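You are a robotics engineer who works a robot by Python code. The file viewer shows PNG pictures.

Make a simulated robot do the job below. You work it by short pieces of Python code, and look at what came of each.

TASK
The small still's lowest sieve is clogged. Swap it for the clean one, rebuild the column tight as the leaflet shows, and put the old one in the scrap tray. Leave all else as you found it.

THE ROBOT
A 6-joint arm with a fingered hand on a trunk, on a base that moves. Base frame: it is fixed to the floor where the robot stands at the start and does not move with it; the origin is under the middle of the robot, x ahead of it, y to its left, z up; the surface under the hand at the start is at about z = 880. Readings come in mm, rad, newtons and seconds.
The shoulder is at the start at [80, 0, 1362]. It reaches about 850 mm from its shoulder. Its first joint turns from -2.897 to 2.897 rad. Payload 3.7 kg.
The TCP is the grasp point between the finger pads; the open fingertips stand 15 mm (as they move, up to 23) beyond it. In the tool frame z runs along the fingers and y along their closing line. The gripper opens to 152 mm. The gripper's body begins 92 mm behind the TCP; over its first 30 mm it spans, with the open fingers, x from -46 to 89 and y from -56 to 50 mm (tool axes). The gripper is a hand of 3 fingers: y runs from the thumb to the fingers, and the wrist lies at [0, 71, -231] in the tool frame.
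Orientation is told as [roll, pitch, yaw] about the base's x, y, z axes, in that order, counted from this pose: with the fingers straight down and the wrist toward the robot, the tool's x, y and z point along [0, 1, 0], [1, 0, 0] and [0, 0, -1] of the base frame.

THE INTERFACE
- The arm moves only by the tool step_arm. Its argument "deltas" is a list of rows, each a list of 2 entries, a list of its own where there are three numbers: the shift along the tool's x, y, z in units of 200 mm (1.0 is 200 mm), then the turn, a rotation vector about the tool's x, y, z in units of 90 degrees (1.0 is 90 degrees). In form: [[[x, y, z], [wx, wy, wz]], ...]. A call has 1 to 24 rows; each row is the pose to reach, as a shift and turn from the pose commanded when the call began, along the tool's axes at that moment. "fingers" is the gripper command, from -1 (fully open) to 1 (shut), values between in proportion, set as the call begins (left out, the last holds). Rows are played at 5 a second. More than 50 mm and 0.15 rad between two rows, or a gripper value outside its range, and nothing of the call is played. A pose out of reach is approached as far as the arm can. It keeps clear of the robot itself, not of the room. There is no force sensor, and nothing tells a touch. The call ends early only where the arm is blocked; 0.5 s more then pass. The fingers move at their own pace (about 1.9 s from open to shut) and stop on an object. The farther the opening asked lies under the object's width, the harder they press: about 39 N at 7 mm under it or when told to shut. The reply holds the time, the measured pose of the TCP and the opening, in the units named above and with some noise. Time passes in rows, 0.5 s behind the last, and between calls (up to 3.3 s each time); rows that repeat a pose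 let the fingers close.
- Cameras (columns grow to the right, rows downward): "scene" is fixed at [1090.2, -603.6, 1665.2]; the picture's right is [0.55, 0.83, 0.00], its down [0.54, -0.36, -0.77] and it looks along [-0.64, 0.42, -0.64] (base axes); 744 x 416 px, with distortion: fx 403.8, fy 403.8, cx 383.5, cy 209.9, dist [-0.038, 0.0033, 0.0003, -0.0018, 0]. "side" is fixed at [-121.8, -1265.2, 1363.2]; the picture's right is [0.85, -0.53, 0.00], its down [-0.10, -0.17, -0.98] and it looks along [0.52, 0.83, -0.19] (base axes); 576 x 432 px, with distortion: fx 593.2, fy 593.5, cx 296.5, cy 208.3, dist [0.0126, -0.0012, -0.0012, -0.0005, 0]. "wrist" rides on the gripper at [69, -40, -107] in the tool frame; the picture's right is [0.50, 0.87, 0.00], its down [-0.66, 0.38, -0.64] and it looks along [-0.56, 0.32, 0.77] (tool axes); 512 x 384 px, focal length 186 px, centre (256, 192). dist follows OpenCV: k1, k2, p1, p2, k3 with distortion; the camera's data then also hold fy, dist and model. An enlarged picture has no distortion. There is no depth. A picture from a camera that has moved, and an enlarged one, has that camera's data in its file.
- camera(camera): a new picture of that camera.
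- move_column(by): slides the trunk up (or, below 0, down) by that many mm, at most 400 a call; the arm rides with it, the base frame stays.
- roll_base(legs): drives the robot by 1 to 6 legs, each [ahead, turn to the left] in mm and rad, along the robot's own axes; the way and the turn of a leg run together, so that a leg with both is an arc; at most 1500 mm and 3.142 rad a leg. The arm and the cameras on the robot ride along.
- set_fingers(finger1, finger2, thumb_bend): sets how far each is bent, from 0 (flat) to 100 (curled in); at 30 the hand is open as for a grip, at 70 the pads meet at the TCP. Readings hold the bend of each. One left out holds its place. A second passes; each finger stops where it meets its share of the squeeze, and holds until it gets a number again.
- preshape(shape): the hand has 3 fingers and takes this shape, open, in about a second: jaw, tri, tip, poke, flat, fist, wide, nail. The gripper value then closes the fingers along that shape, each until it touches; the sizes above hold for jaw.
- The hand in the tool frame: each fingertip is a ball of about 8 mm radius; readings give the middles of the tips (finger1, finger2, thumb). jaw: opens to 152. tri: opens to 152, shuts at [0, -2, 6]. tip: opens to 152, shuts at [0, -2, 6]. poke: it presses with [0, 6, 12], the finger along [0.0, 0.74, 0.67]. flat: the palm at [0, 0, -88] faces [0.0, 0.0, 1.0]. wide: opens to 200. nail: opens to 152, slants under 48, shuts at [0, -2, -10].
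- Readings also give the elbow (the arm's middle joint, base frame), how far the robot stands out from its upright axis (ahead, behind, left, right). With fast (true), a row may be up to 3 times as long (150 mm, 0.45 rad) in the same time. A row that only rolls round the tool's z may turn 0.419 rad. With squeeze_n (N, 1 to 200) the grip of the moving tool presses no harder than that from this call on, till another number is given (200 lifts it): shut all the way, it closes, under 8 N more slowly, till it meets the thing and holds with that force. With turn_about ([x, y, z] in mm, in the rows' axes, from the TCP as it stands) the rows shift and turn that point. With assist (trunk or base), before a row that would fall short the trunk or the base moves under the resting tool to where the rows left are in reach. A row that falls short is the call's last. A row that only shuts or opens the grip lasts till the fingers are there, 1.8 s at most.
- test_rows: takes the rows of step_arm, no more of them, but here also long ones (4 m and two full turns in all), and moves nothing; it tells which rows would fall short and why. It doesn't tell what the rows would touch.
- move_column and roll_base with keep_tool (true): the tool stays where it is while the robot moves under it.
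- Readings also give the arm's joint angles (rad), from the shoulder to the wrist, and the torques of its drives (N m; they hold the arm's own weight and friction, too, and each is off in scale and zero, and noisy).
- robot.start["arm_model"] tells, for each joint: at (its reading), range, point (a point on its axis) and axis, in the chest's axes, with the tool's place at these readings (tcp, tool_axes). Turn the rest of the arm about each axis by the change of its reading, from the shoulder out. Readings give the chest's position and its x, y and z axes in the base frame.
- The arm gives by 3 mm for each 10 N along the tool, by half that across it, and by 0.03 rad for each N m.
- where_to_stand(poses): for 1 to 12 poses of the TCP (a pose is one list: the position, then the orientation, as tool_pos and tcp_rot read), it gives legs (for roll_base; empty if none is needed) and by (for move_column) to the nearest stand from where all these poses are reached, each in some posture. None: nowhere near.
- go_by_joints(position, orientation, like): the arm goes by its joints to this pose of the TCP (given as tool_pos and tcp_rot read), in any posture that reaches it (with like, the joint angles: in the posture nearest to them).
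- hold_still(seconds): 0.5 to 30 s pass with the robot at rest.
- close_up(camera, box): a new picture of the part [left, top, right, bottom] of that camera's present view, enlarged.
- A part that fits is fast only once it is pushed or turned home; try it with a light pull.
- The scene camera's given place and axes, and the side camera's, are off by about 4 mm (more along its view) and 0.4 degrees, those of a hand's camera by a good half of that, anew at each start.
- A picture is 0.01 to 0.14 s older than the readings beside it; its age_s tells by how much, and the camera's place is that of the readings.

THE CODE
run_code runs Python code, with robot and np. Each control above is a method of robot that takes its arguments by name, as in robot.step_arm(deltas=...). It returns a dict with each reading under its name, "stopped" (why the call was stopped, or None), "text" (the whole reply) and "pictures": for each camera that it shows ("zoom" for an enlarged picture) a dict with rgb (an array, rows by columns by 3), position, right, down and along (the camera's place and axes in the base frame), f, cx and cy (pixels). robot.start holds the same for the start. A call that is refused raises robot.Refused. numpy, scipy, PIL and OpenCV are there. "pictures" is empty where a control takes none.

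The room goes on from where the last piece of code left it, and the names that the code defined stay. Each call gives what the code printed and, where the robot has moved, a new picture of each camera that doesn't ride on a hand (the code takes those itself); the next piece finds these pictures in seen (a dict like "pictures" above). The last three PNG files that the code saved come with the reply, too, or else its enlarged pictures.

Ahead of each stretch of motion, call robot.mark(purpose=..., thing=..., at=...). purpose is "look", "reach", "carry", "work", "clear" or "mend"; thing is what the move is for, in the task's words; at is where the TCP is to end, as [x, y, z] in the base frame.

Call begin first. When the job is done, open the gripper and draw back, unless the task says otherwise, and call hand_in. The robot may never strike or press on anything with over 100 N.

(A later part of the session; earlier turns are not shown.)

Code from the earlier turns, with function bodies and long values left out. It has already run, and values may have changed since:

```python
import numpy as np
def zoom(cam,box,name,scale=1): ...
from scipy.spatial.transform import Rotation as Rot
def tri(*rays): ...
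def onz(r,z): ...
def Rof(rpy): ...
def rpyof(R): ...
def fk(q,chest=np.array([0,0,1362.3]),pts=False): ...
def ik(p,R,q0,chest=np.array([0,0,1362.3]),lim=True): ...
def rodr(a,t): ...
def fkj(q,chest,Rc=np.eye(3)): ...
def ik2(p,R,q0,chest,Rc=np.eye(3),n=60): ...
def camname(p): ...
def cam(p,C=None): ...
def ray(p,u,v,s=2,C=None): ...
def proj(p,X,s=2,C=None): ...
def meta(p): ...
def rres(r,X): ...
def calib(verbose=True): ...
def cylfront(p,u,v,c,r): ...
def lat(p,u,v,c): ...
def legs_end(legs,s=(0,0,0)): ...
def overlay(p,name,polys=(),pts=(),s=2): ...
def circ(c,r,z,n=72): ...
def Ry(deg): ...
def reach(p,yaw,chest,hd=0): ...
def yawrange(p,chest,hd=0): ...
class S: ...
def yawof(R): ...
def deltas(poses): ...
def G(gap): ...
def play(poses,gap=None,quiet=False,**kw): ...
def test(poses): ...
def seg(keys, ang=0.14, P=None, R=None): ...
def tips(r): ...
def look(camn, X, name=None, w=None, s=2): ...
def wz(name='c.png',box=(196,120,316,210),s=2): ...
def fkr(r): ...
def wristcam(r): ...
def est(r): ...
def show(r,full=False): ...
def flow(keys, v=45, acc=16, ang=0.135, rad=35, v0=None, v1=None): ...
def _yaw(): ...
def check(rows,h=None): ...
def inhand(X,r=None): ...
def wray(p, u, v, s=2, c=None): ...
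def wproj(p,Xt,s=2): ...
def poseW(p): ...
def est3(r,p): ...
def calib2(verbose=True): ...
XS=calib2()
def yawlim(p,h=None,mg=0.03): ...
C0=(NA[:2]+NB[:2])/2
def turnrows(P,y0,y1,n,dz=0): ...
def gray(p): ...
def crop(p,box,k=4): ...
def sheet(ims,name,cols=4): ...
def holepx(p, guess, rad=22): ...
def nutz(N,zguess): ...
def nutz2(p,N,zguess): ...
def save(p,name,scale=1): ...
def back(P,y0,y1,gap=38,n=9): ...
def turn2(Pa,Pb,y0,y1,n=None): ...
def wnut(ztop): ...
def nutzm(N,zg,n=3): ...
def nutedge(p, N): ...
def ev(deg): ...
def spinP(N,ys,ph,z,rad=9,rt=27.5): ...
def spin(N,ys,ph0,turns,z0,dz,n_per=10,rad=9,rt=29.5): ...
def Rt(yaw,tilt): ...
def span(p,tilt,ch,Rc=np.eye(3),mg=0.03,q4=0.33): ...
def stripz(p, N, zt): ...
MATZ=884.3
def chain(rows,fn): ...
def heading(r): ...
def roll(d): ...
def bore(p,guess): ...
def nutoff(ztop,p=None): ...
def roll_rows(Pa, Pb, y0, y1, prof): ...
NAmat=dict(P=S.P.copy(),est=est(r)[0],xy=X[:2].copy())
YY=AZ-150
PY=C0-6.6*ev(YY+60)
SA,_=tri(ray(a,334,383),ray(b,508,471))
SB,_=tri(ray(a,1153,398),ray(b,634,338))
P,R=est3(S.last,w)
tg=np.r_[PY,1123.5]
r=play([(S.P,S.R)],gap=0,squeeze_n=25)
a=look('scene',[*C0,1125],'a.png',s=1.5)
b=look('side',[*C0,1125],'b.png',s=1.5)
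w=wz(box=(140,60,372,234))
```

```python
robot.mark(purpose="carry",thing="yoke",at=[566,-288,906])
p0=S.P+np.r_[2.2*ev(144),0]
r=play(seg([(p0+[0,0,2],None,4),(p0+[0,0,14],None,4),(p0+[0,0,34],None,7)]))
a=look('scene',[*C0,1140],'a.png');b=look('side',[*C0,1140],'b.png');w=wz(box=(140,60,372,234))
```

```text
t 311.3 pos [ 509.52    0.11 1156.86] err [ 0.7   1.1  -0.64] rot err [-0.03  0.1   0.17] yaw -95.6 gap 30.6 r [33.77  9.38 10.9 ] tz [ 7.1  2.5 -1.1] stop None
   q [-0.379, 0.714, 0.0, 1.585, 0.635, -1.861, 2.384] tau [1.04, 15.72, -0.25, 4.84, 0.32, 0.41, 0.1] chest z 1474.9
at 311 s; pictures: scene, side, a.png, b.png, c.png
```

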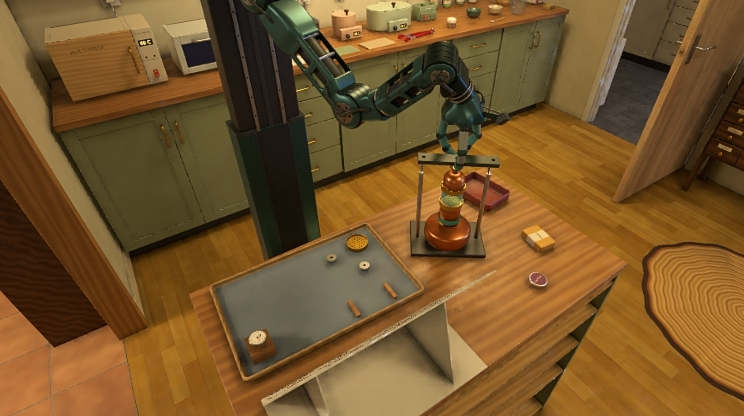

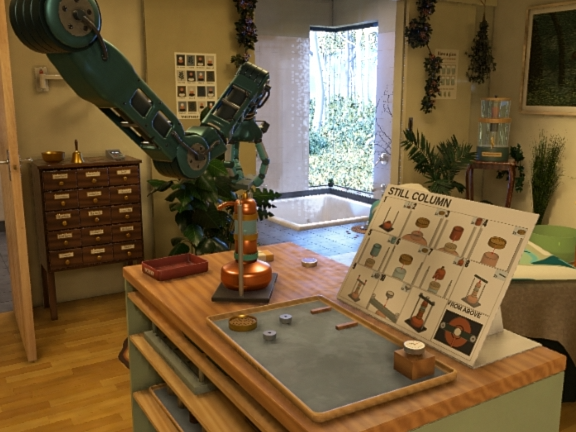

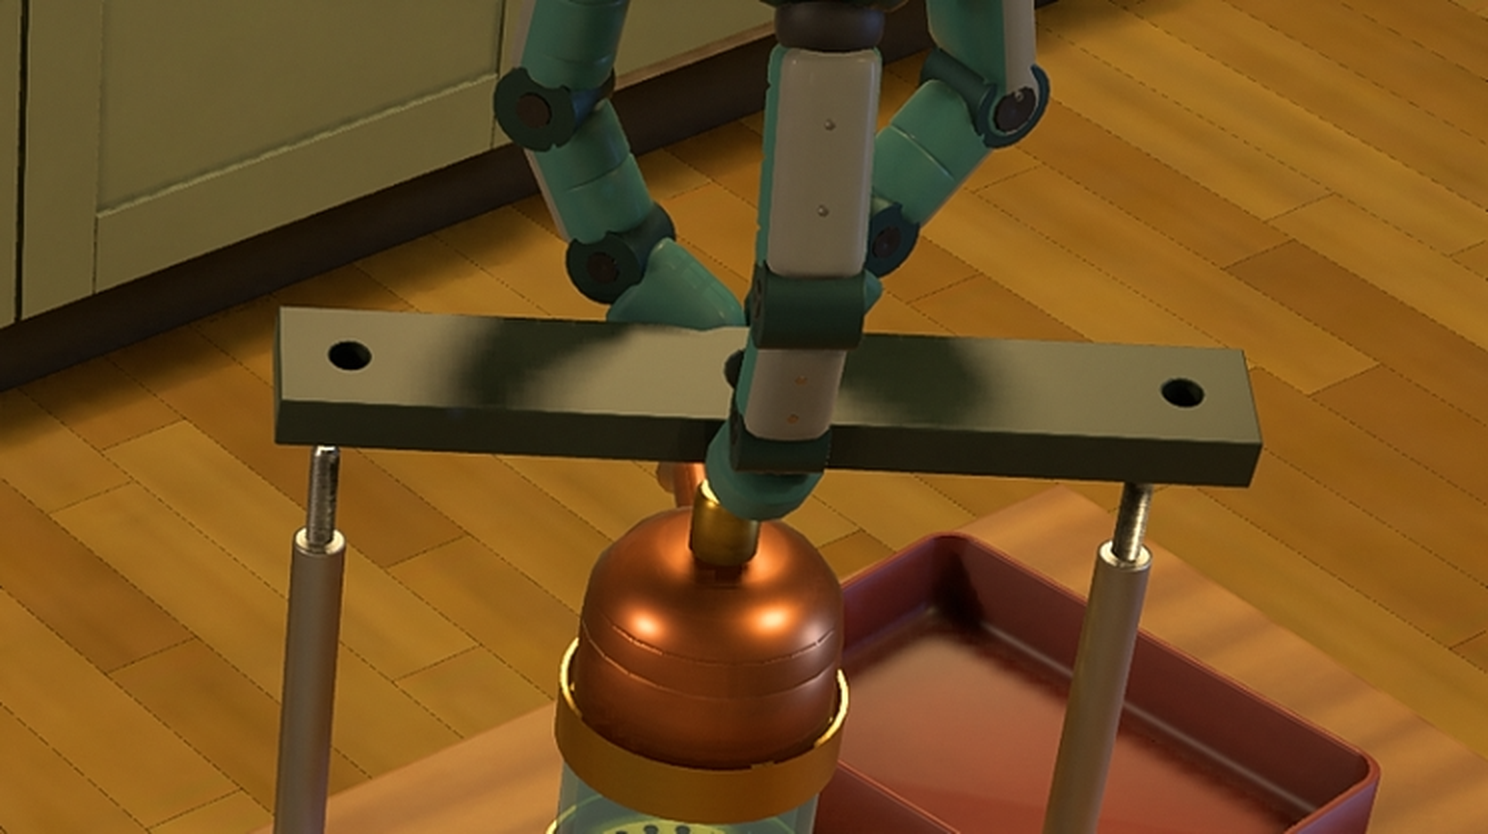

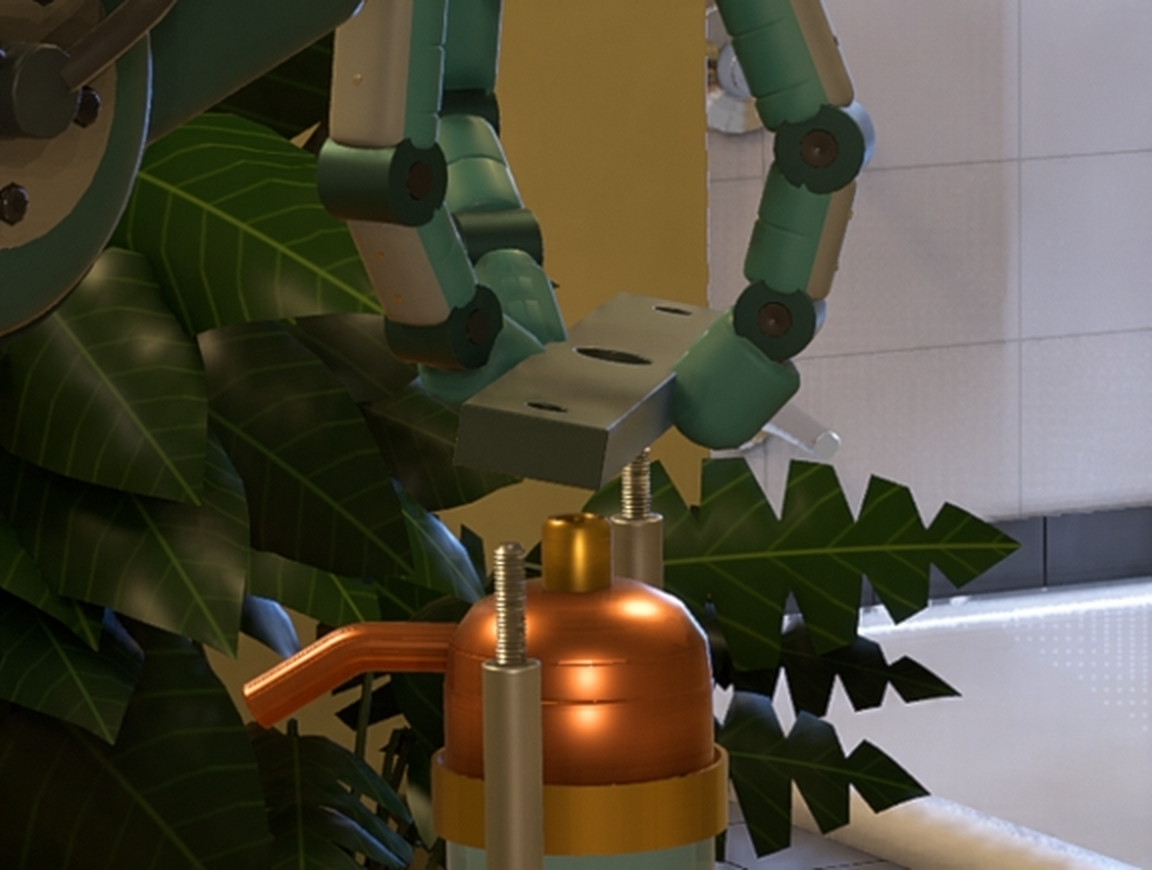

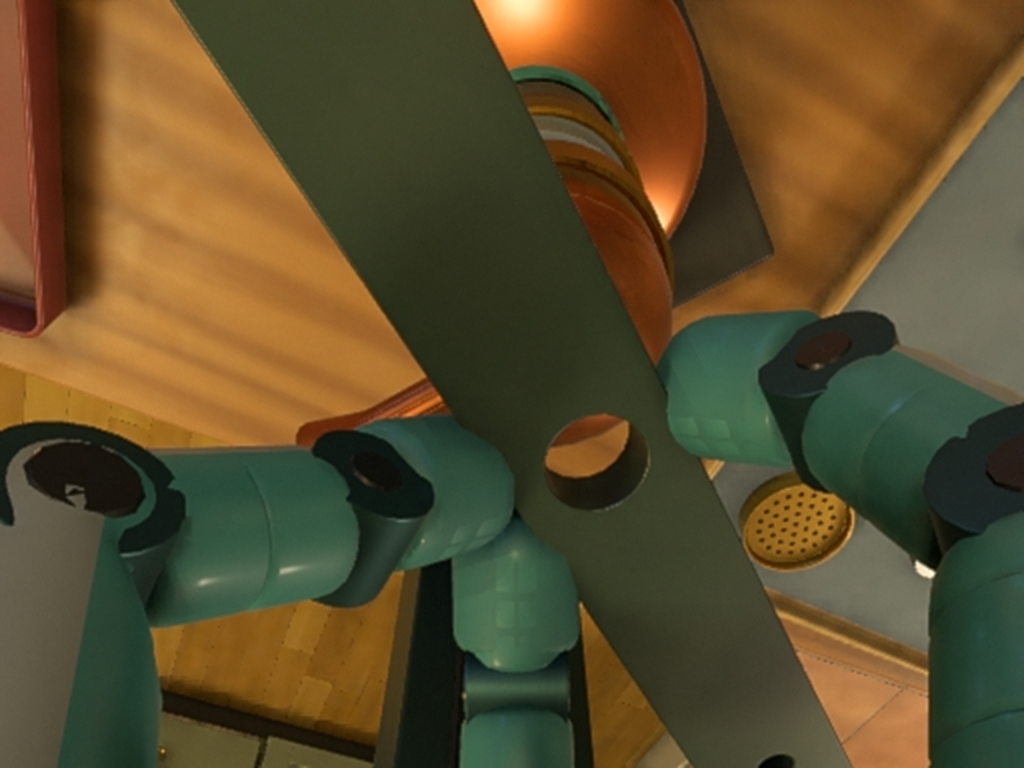

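```python
a2=look('scene',[*C0,1140]);b2=look('side',[*C0,1140],'b.png',s=1.2)
hA=tri(ray(a,349,355),ray(b,546,406));hB=tri(ray(a,1183,392),ray(b,672,310))
c1=tri(ray(a,279,307),ray(b,462,404));c2=tri(ray(a,280,400),ray(b,607,431))
print(hA,hB,c1,c2)
def frame(hA,hB,c1,c2):
    ex=(hB-hA)/np.linalg.norm(hB-hA);ey=c1-c2;ey-=ex*(ey@ex);ey/=np.linalg.norm(ey);return (hA+hB)/2,np.c_[ex,ey,np.cross(ex,ey)]
Yc,YR=frame(hA[0],hB[0],c1[0],c2[0]);print(Yc,np.degrees(Rot.from_matrix(YR).as_euler('xyz')))
P,R=est3(S.last,w);yc=R.T@(Yc-P);yR=R.T@YR;print(yc)
bars=[XS[k] for k in ('b1a','b1b','b2a','b2b')];print(bars)
Rg=Rot.from_euler('z',87,degrees=True).as_matrix()@yR.T;Pg=np.array([577,-289,891.6+12])-Rg@yc
print(Pg,np.degrees(rpyof(Rg)))
ch=np.array(S.last['chest position']);Rc=np.array(S.last['chest axes']).T
for h in (1474,1420,1380,1350,1320,1290):
    for dz in (0,15):
        q,e=ik2(Pg+[0,0,dz],Rg,[0,1,0,0.8,0.5,-1.5,1],np.r_[ch[:2],h],Rc);print(h,dz,q,round(e,1))
```

```text
(array([ 475.4 ,  -74.43, 1158.04]), [0.14, 0.14]) (array([ 571.73,   58.3 , 1153.23]), [0.1, 0.1]) (array([ 456.45,  -77.4 , 1160.35]), [0.11, 0.11]) (array([ 478.28,  -93.63, 1155.79]), [0.03, 0.03])
[ 523.56   -8.07 1155.64] [ 9.53  1.68 54.03]
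[15.36  6.44  1.22]
[array([ 555.95, -243.22,  891.26]), array([ 605.34, -245.14,  891.95]), array([ 552.47, -343.06,  891.49]), array([ 601.66, -345.2 ,  891.94])]
[ 560.43 -290.38  902.05] [  8.91  -3.42 -62.73]
1474 0 [ 0.23  0.76  0.    0.49  0.56 -1.59  0.72] 0.0
1474 15 [ 0.23  0.71  0.    0.65  0.57 -1.69  0.79] 0.0
1420 0 [ 0.23  0.65  0.    0.91  0.59 -1.86  0.9 ] 0.0
1420 15 [ 0.23  0.65  0.    0.98  0.6  -1.91  0.94] 0.0
1380 0 [ 0.23  0.64  0.    1.08  0.62 -1.99  1.  ] 0.0
1380 15 [ 0.23  0.65  0.    1.13  0.64 -2.01  1.03] 9.1
1350 0 [ 0.23  0.65  0.    1.18  0.66 -2.01  1.07] 22.1
1350 15 [ 0.23  0.66  0.    1.22  0.68 -2.01  1.11] 34.7
1320 0 [ 0.24  0.67  0.    1.26  0.7  -2.01  1.14] 46.9
1320 15 [ 0.24  0.69  0.    1.3   0.72 -2.01  1.18] 58.7
1290 0 [ 0.24  0.7   0.    1.33  0.74 -2.01  1.22] 70.0
1290 15 [ 0.24  0.72  0.    1.36  0.77 -2.01  1.26] 80.9
at 311 s; pictures: b.png
```

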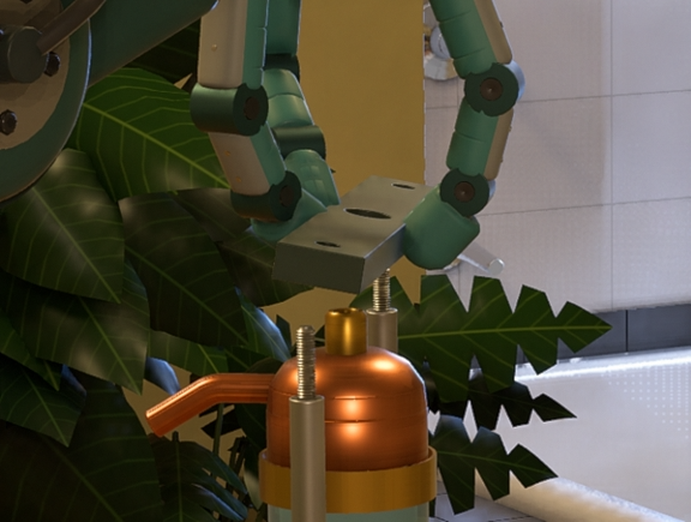

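```python
def addtilt(rows,w0,w1,i0,i1):
    out=[]
    for i,(P,R) in enumerate(rows):
        s=np.clip((i+1-i0)/(i1-i0),0,1);out.append((P,Rot.from_rotvec(np.array(w0)*(1-s)+np.array(w1)*s).as_matrix()@R))
    return out
zax=Rg[:,2];wv=np.cross([0,0,-1],zax);wv*=np.arccos(-zax[2])/np.linalg.norm(wv)
yg=yawof(Rot.from_rotvec(-wv).as_matrix()@Rg);print(yg,np.degrees(wv))
S.P=P.copy()
rows=flow([([514,-12,1166],-97),([548,-190,1160],-110),([560,-282,1010],-88),(Pg+[0,0,14],yg)],rad=60,v=32,ang=0.11,acc=9,v1=5)
n=len(rows);rows=addtilt(rows,np.zeros(3),wv,n-10,n-1)
if check(rows):
    r=play(rows)
    a=look('scene',[575,-289,915],'a.png',w=150);b=look('side',[575,-289,915],'b.png',w=130)
```

```text
-62.46031823169685 [ 1.07 -9.48  0.  ]
rows 19 bad [] margin 0.046 q end [ 0.23  0.71  0.    0.64  0.57 -1.68  0.78]
t 315.6 pos [ 561.69 -290.31  916.91] err [1.26 0.07 0.86] rot err [0.06 0.31 0.17] yaw -62.5 gap 30.1 r [33.77  8.41  9.2 ] tz [ 7.1  0.9 -2.1] stop None
   q [0.23, 0.728, 0.0, 0.607, 0.565, -1.674, 0.777] tau [1.13, 15.32, -0.81, 5.63, 0.54, -0.25, 0.11] chest z 1475.0
at 316 s; pictures: scene, side, a.png, b.png
```

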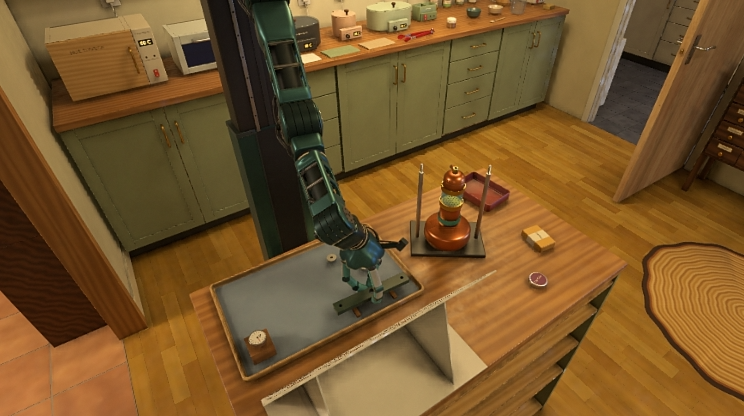

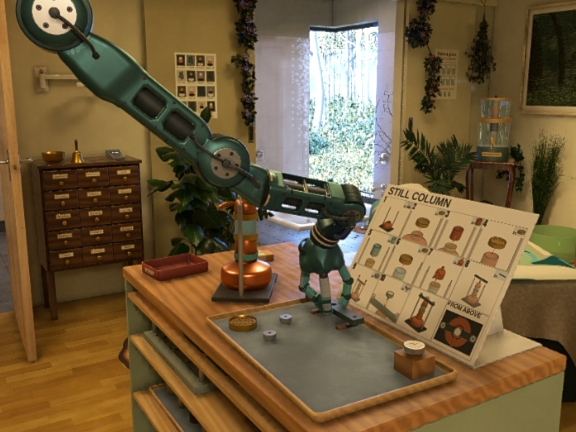

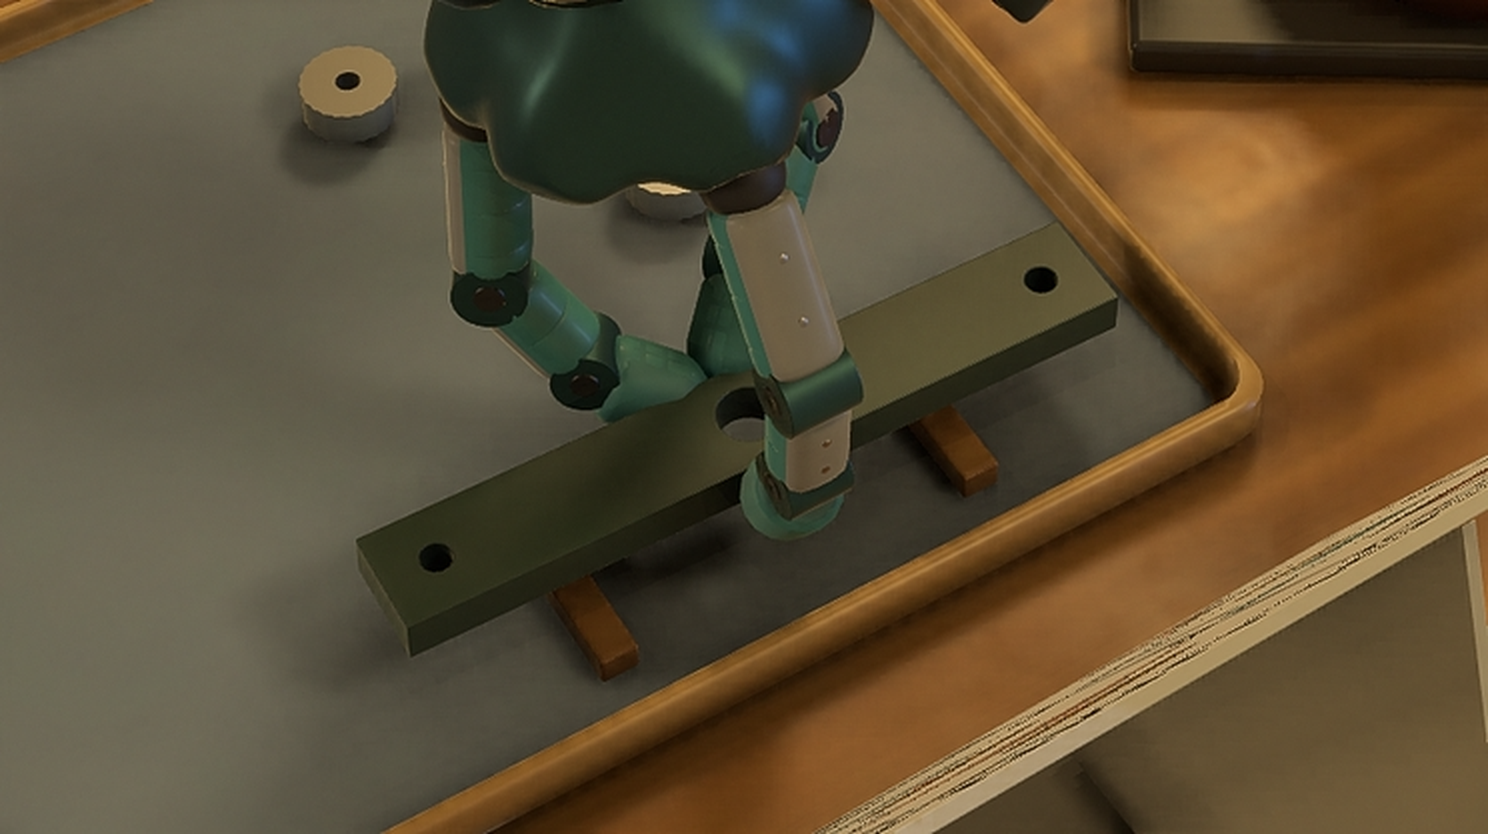

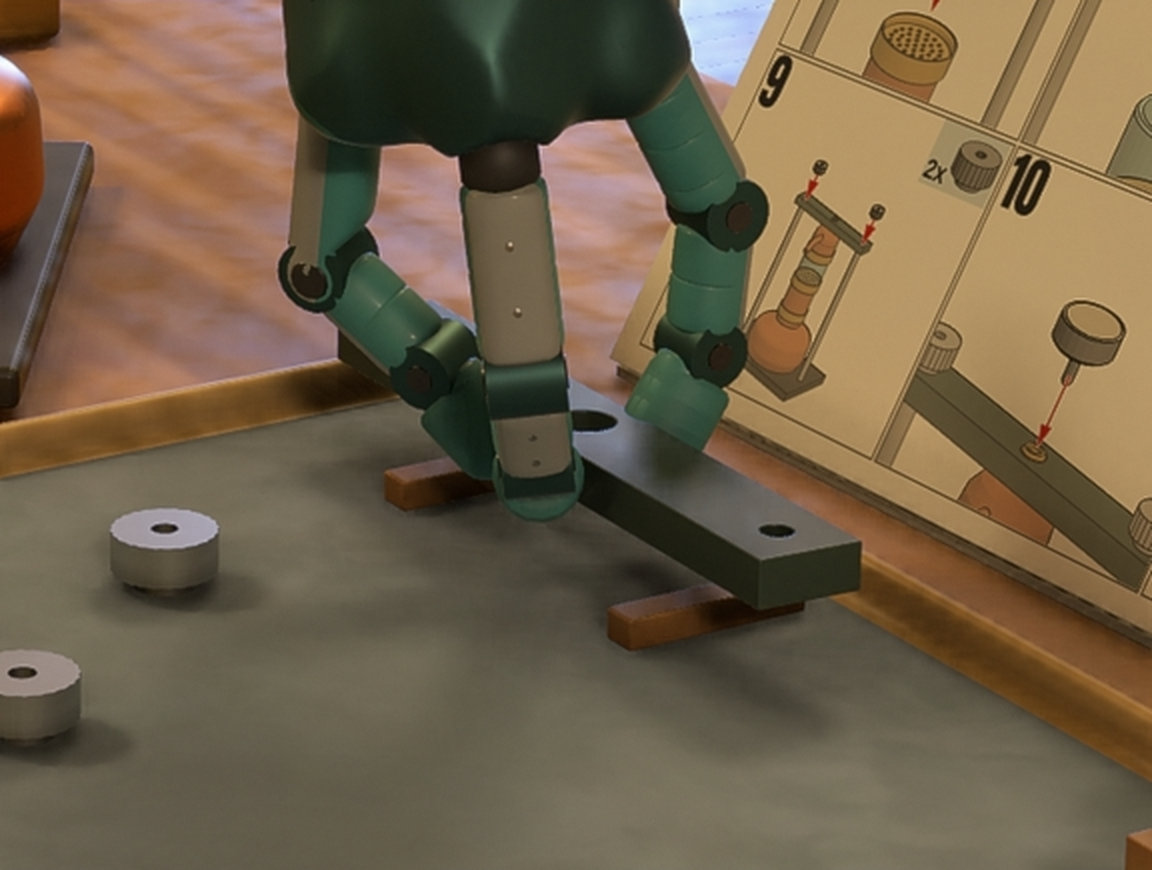

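```python
hA=tri(ray(a,435,557),ray(b,777,530));c1=tri(ray(a,357,540),ray(b,759,560));c2=tri(ray(a,407,625),ray(b,861,541));print(hA,c1,c2)
o,d=ray(a,1040,279);ts=np.linspace(800,1100,3001);pts=o+ts[:,None]*d;dd=np.abs(np.linalg.norm(pts-hA[0],axis=1)-163.9);hB=pts[np.argmin(dd+np.abs(pts[:,2]-hA[0][2])*0.02)];print(hB)
NAmat['top']=tri(ray(a,347,80),ray(b,22,672))[0];print(NAmat['top'])
zc=(hA[0][2]+hB[2])/2;dz=zc-903.6
r=play(seg([(S.P+[-1,0,-dz*0.6],None,5),(S.P+[-1,0,-dz],None,3)]))
a=look('scene',[575,-289,915],'a.png',w=150,s=1.5);b=look('side',[575,-289,915],'b.png',w=130,s=1.5)
```

```text
(array([ 572.98, -370.95,  918.91]), [0.04, 0.04]) (array([ 558.67, -383.36,  918.85]), [0.2, 0.2]) (array([ 585.68, -385.27,  918.57]), [0.09, 0.09])
[ 582.14 -207.31  917.97]
[ 411.26 -309.28  898.43]
t 316.9 pos [ 560.45 -290.6   901.97] err [ 1.02 -0.21  0.77] rot err [-0.03  0.2   0.06] yaw -62.7 gap 30.0 r [33.77  8.41  9.2 ] tz [ 7.1  0.9 -2.1] stop None
   q [0.232, 0.771, 0.0, 0.459, 0.562, -1.583, 0.719] tau [0.5, 15.02, -0.97, 4.12, 0.41, -0.19, 0.17] chest z 1474.5
at 317 s; pictures: scene, side, a.png, b.png
```

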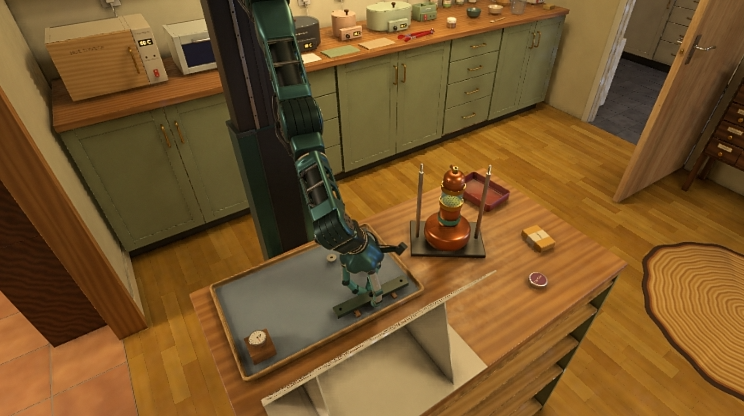

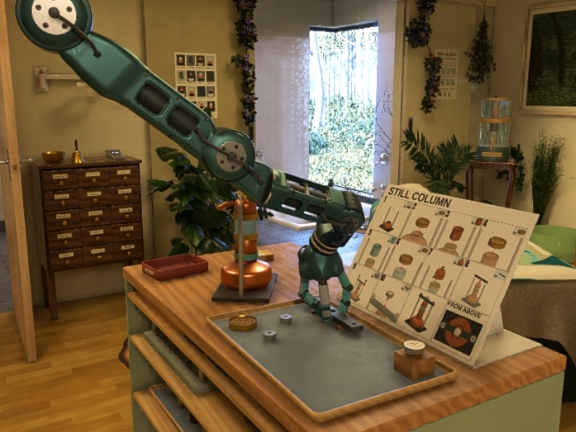

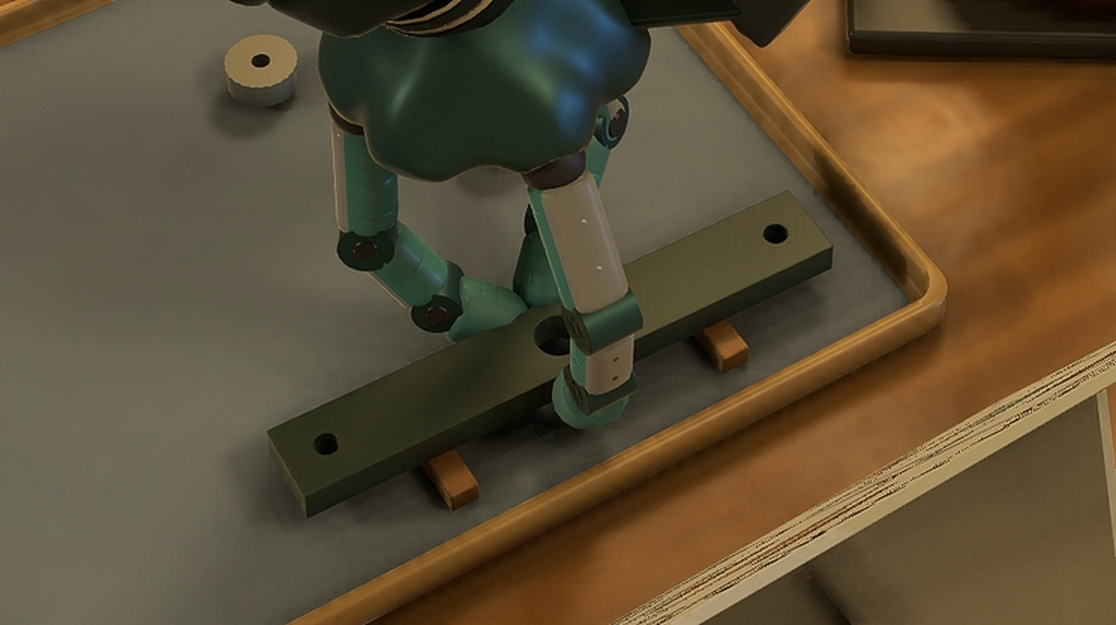

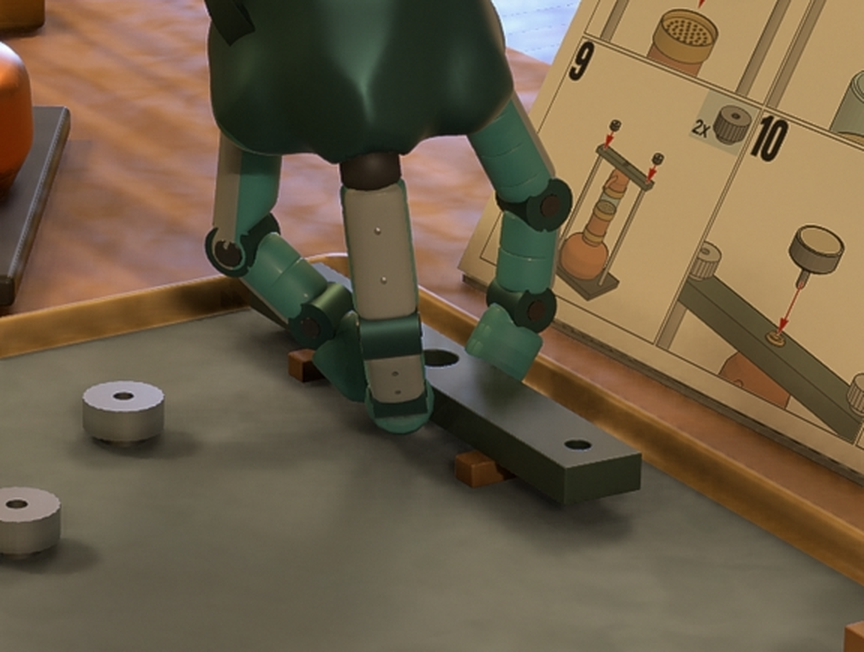

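```python
robot.mark(purpose="clear",thing="yoke",at=[560,-290,930])
p0=S.P.copy();R_=S.R.copy()
r=play([(p0+[0,0,z],R_) for z in (0.2,0.5,1.5,3.5,7,13,24)],gap=74,quiet=True)
robot.mark(purpose="reach",thing="head of the still",at=[*map(float,C0),1094.5])
YC=-97
rows=flow([([556,-275,1010],-88),([540,-150,1162],-112),([*C0,1162],YC),([*C0,1108],YC)],rad=45,v1=6,acc=14)
rows=addtilt(rows,wv,np.zeros(3),0,6)
if check(rows):
    r=play(rows)
    a=look('scene',[*C0,1095],'a.png',s=1.5);b=look('side',[*C0,1095],'b.png',s=1.5);w=wz(box=(176,110,336,230))
```

```text
rows 15 bad [] margin 0.08 q end [-0.36  0.64  0.    1.51  0.61 -1.74  2.3 ]
t 324.0 pos [ 515.95   -6.29 1110.1 ] err [-0.01 -0.16  2.1 ] rot err [0.07 0.07 0.12] yaw -96.9 gap 74.6 r [46.08 46.42 45.3 ] tz [6.2 6.2 5.9] stop None
   q [-0.363, 0.651, 0.0, 1.508, 0.613, -1.744, 2.306] tau [1.82, 15.32, 0.06, 4.87, 0.36, 0.27, 0.13] chest z 1474.5
at 324 s; pictures: scene, side, a.png, b.png, c.png
```

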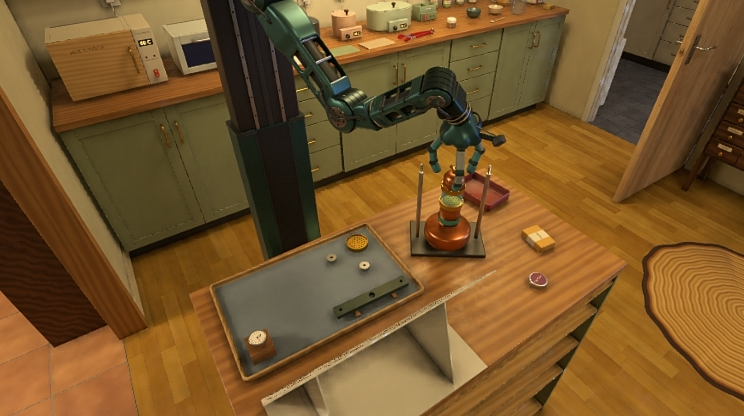

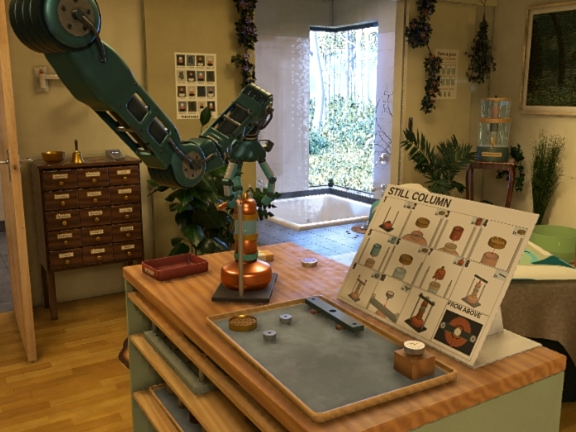

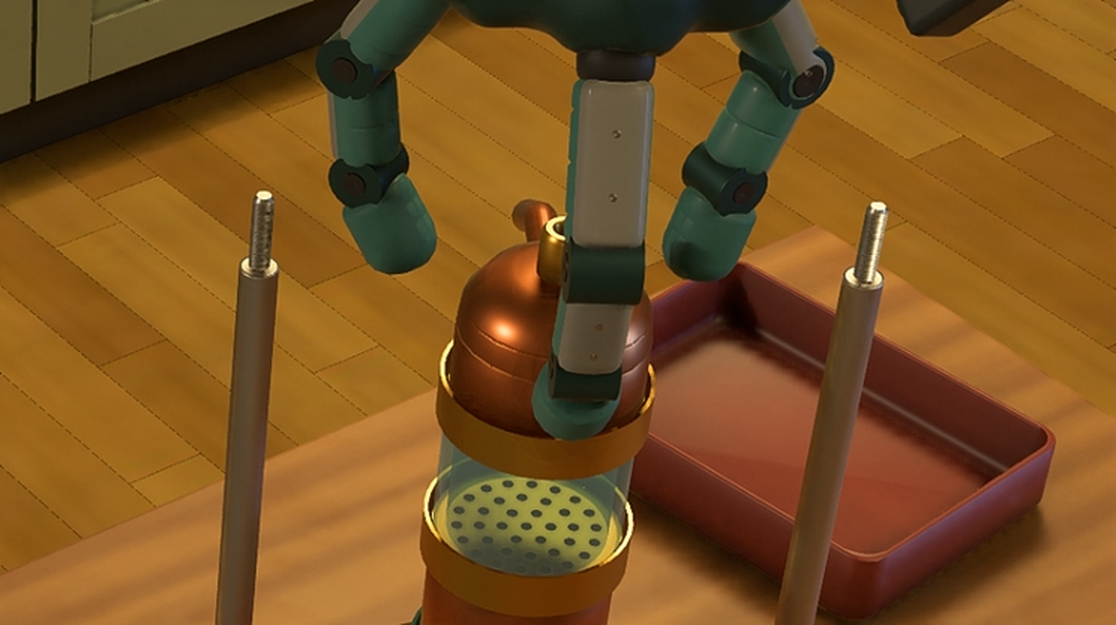

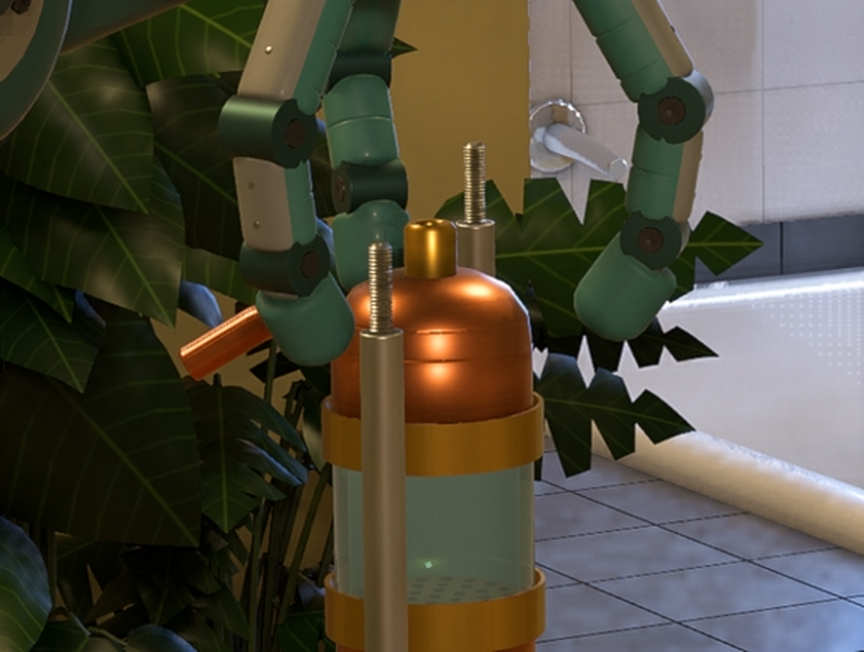

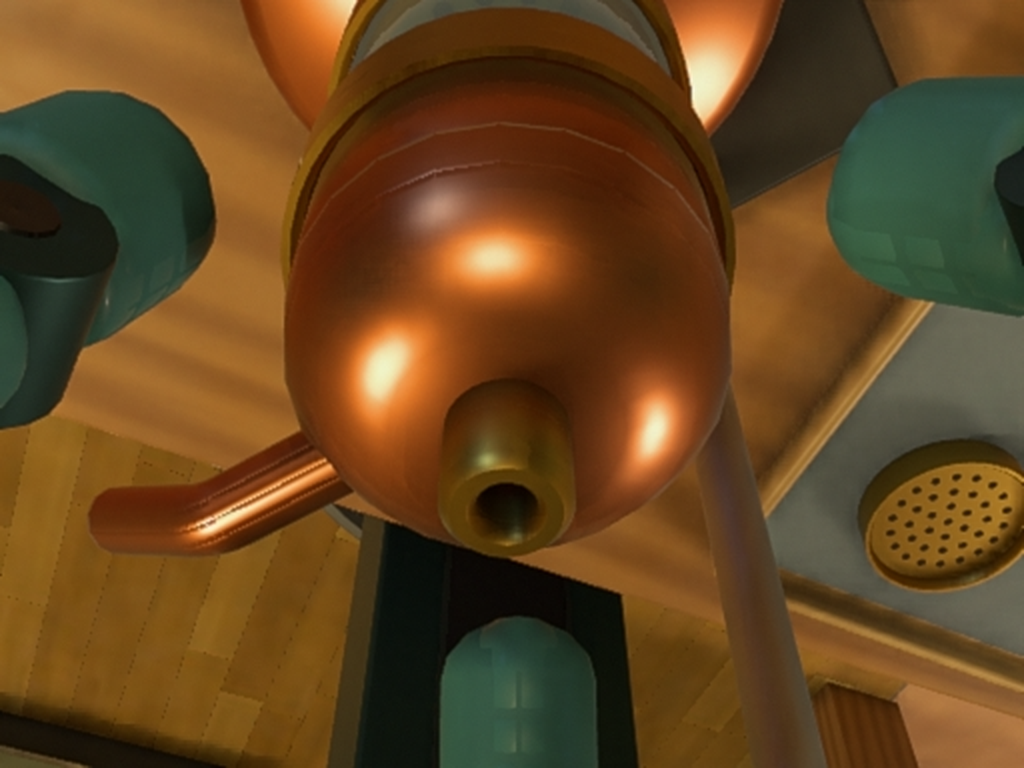

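```python
P,R=est3(S.last,w);o=onz(wray(w,508,514),P[2]-1123.1);d=R@np.r_[o[:2],0];print(o,d,P)
tg=np.r_[S.P[:2]+d[:2],1094.5-(P[2]-S.P[2])*0.8]
r=play(seg([(tg+[0,0,4],YC,6),(tg,YC,4)]),quiet=True)
r=play([(S.P,S.R)],gap=0,squeeze_n=14)
HD=dict(P=S.P.copy(),est=est(r)[0]);w_hd0=wz(None,box=(176,110,336,230))
robot.mark(purpose="carry",thing="head of the still",at=[470,-395,910])
p0=S.P.copy()
r=play(seg([(p0+[0,0,6],None,3),(p0+[0,0,20],None,7)]))
a=look('scene',[*C0,1095],'a.png',s=1.5);b=look('side',[*C0,1095],'b.png');w=wz(box=(176,110,336,230))
```

```text
[ -1.01  -0.06 -12.88] [-0.99  0.18  0.  ] [ 516.47   -6.47 1110.22]
t 326.4 pos [ 515.61   -6.98 1094.04] err [ 0.65 -1.03  1.32] rot err [0.02 0.07 0.11] yaw -96.9 gap 51.3 r [31.06 31.78 34.5 ] tz [5.5 6.2 6. ] stop None
   q [-0.361, 0.625, 0.0, 1.492, 0.609, -1.709, 2.279] tau [0.75, 14.78, -0.22, 5.18, 0.33, 0.53, 0.12] chest z 1474.5
t 327.8 pos [ 516.31   -6.2  1113.69] err [ 1.35 -0.25  0.96] rot err [ 0.05 -0.02  0.06] yaw -96.9 gap 50.3 r [31.38 31.87 34.3 ] tz [5.9 5.8 5.7] stop None
   q [-0.361, 0.653, 0.0, 1.522, 0.614, -1.754, 2.313] tau [0.67, 15.83, -0.71, 5.43, 0.37, 0.61, 0.17] chest z 1474.5
at 328 s; pictures: scene, side, a.png, b.png, c.png
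```

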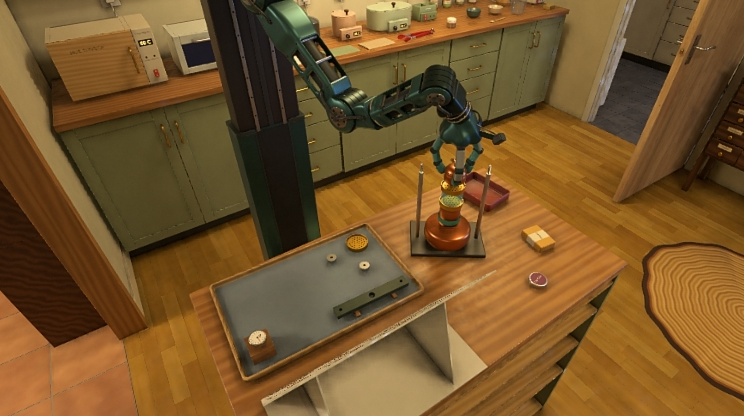

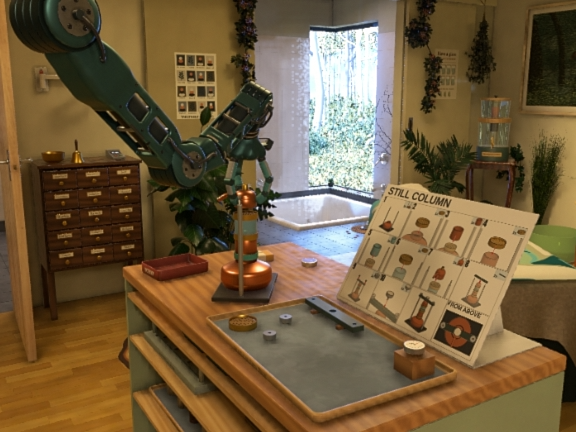

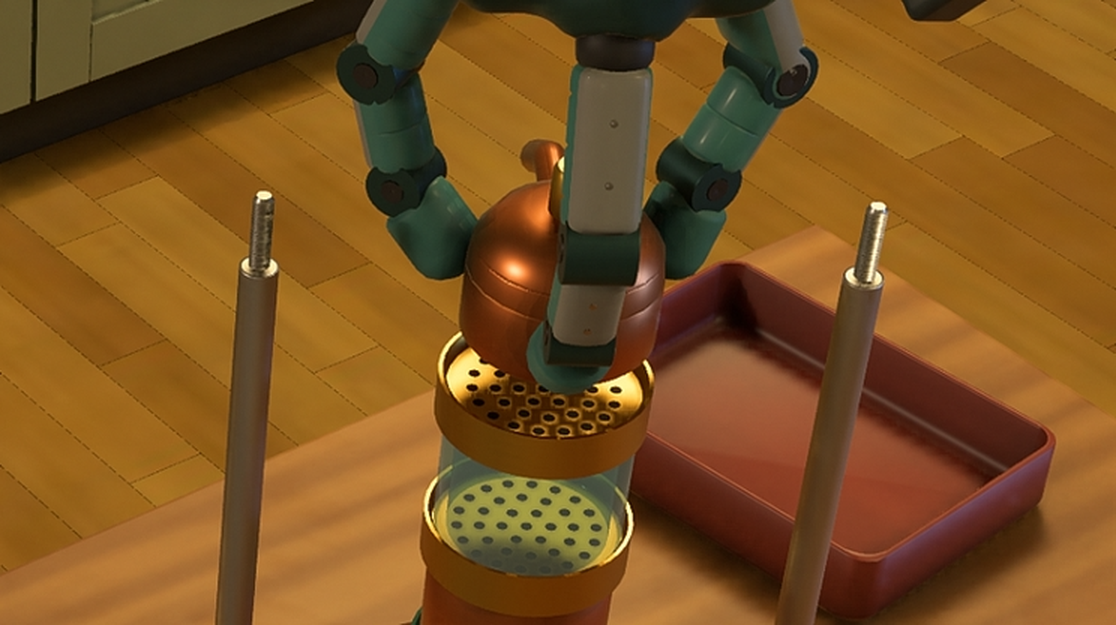

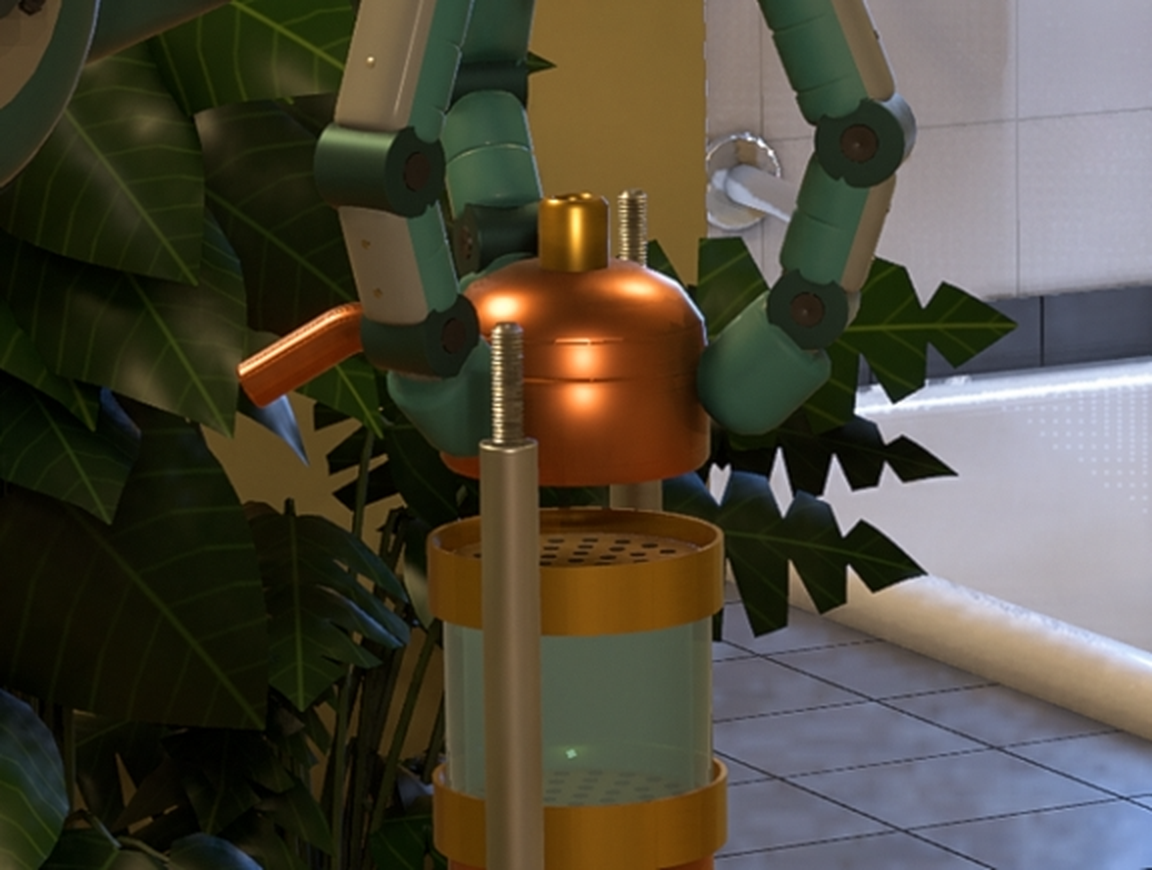

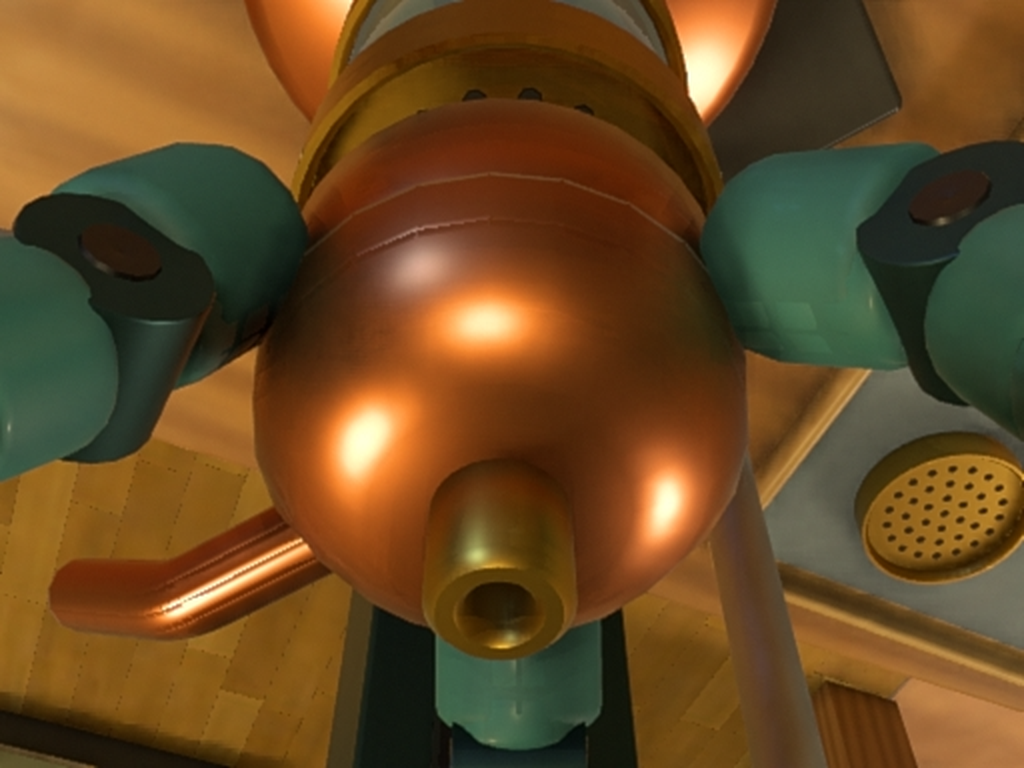

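```python
MH=np.array([485,-420.]);YH=-125
zH=HD['P'][2]-(1069.4-MATZ)
rows=flow([([*S.P[:2],1170],-100),([512,-160,1168],-128),([*MH,1030],YH),([*MH,zH+10],YH)],rad=45,v1=6,acc=14)
if check(rows):
    r=play(rows)
    a=look('scene',[*MH,915],'a.png',s=1.5);b=look('side',[*MH,915],'b.png')
```

```text
rows 17 bad [] margin 0.073 q end [ 0.56  0.44  0.    1.14  0.7  -1.54  1.62]
t 331.7 pos [ 485.93 -420.83  917.45] err [ 0.93 -0.83 -0.17] rot err [-0.14  0.35 -0.22] yaw -125.2 gap 50.3 r [31.38 31.3  34.3 ] tz [5.9 5.4 5.7] stop None
   q [0.557, 0.447, 0.0, 1.133, 0.691, -1.536, 1.632] tau [0.78, 13.4, -0.79, 5.77, 0.51, 0.0, 0.12] chest z 1474.5
at 332 s; pictures: scene, side, a.png, b.png
```

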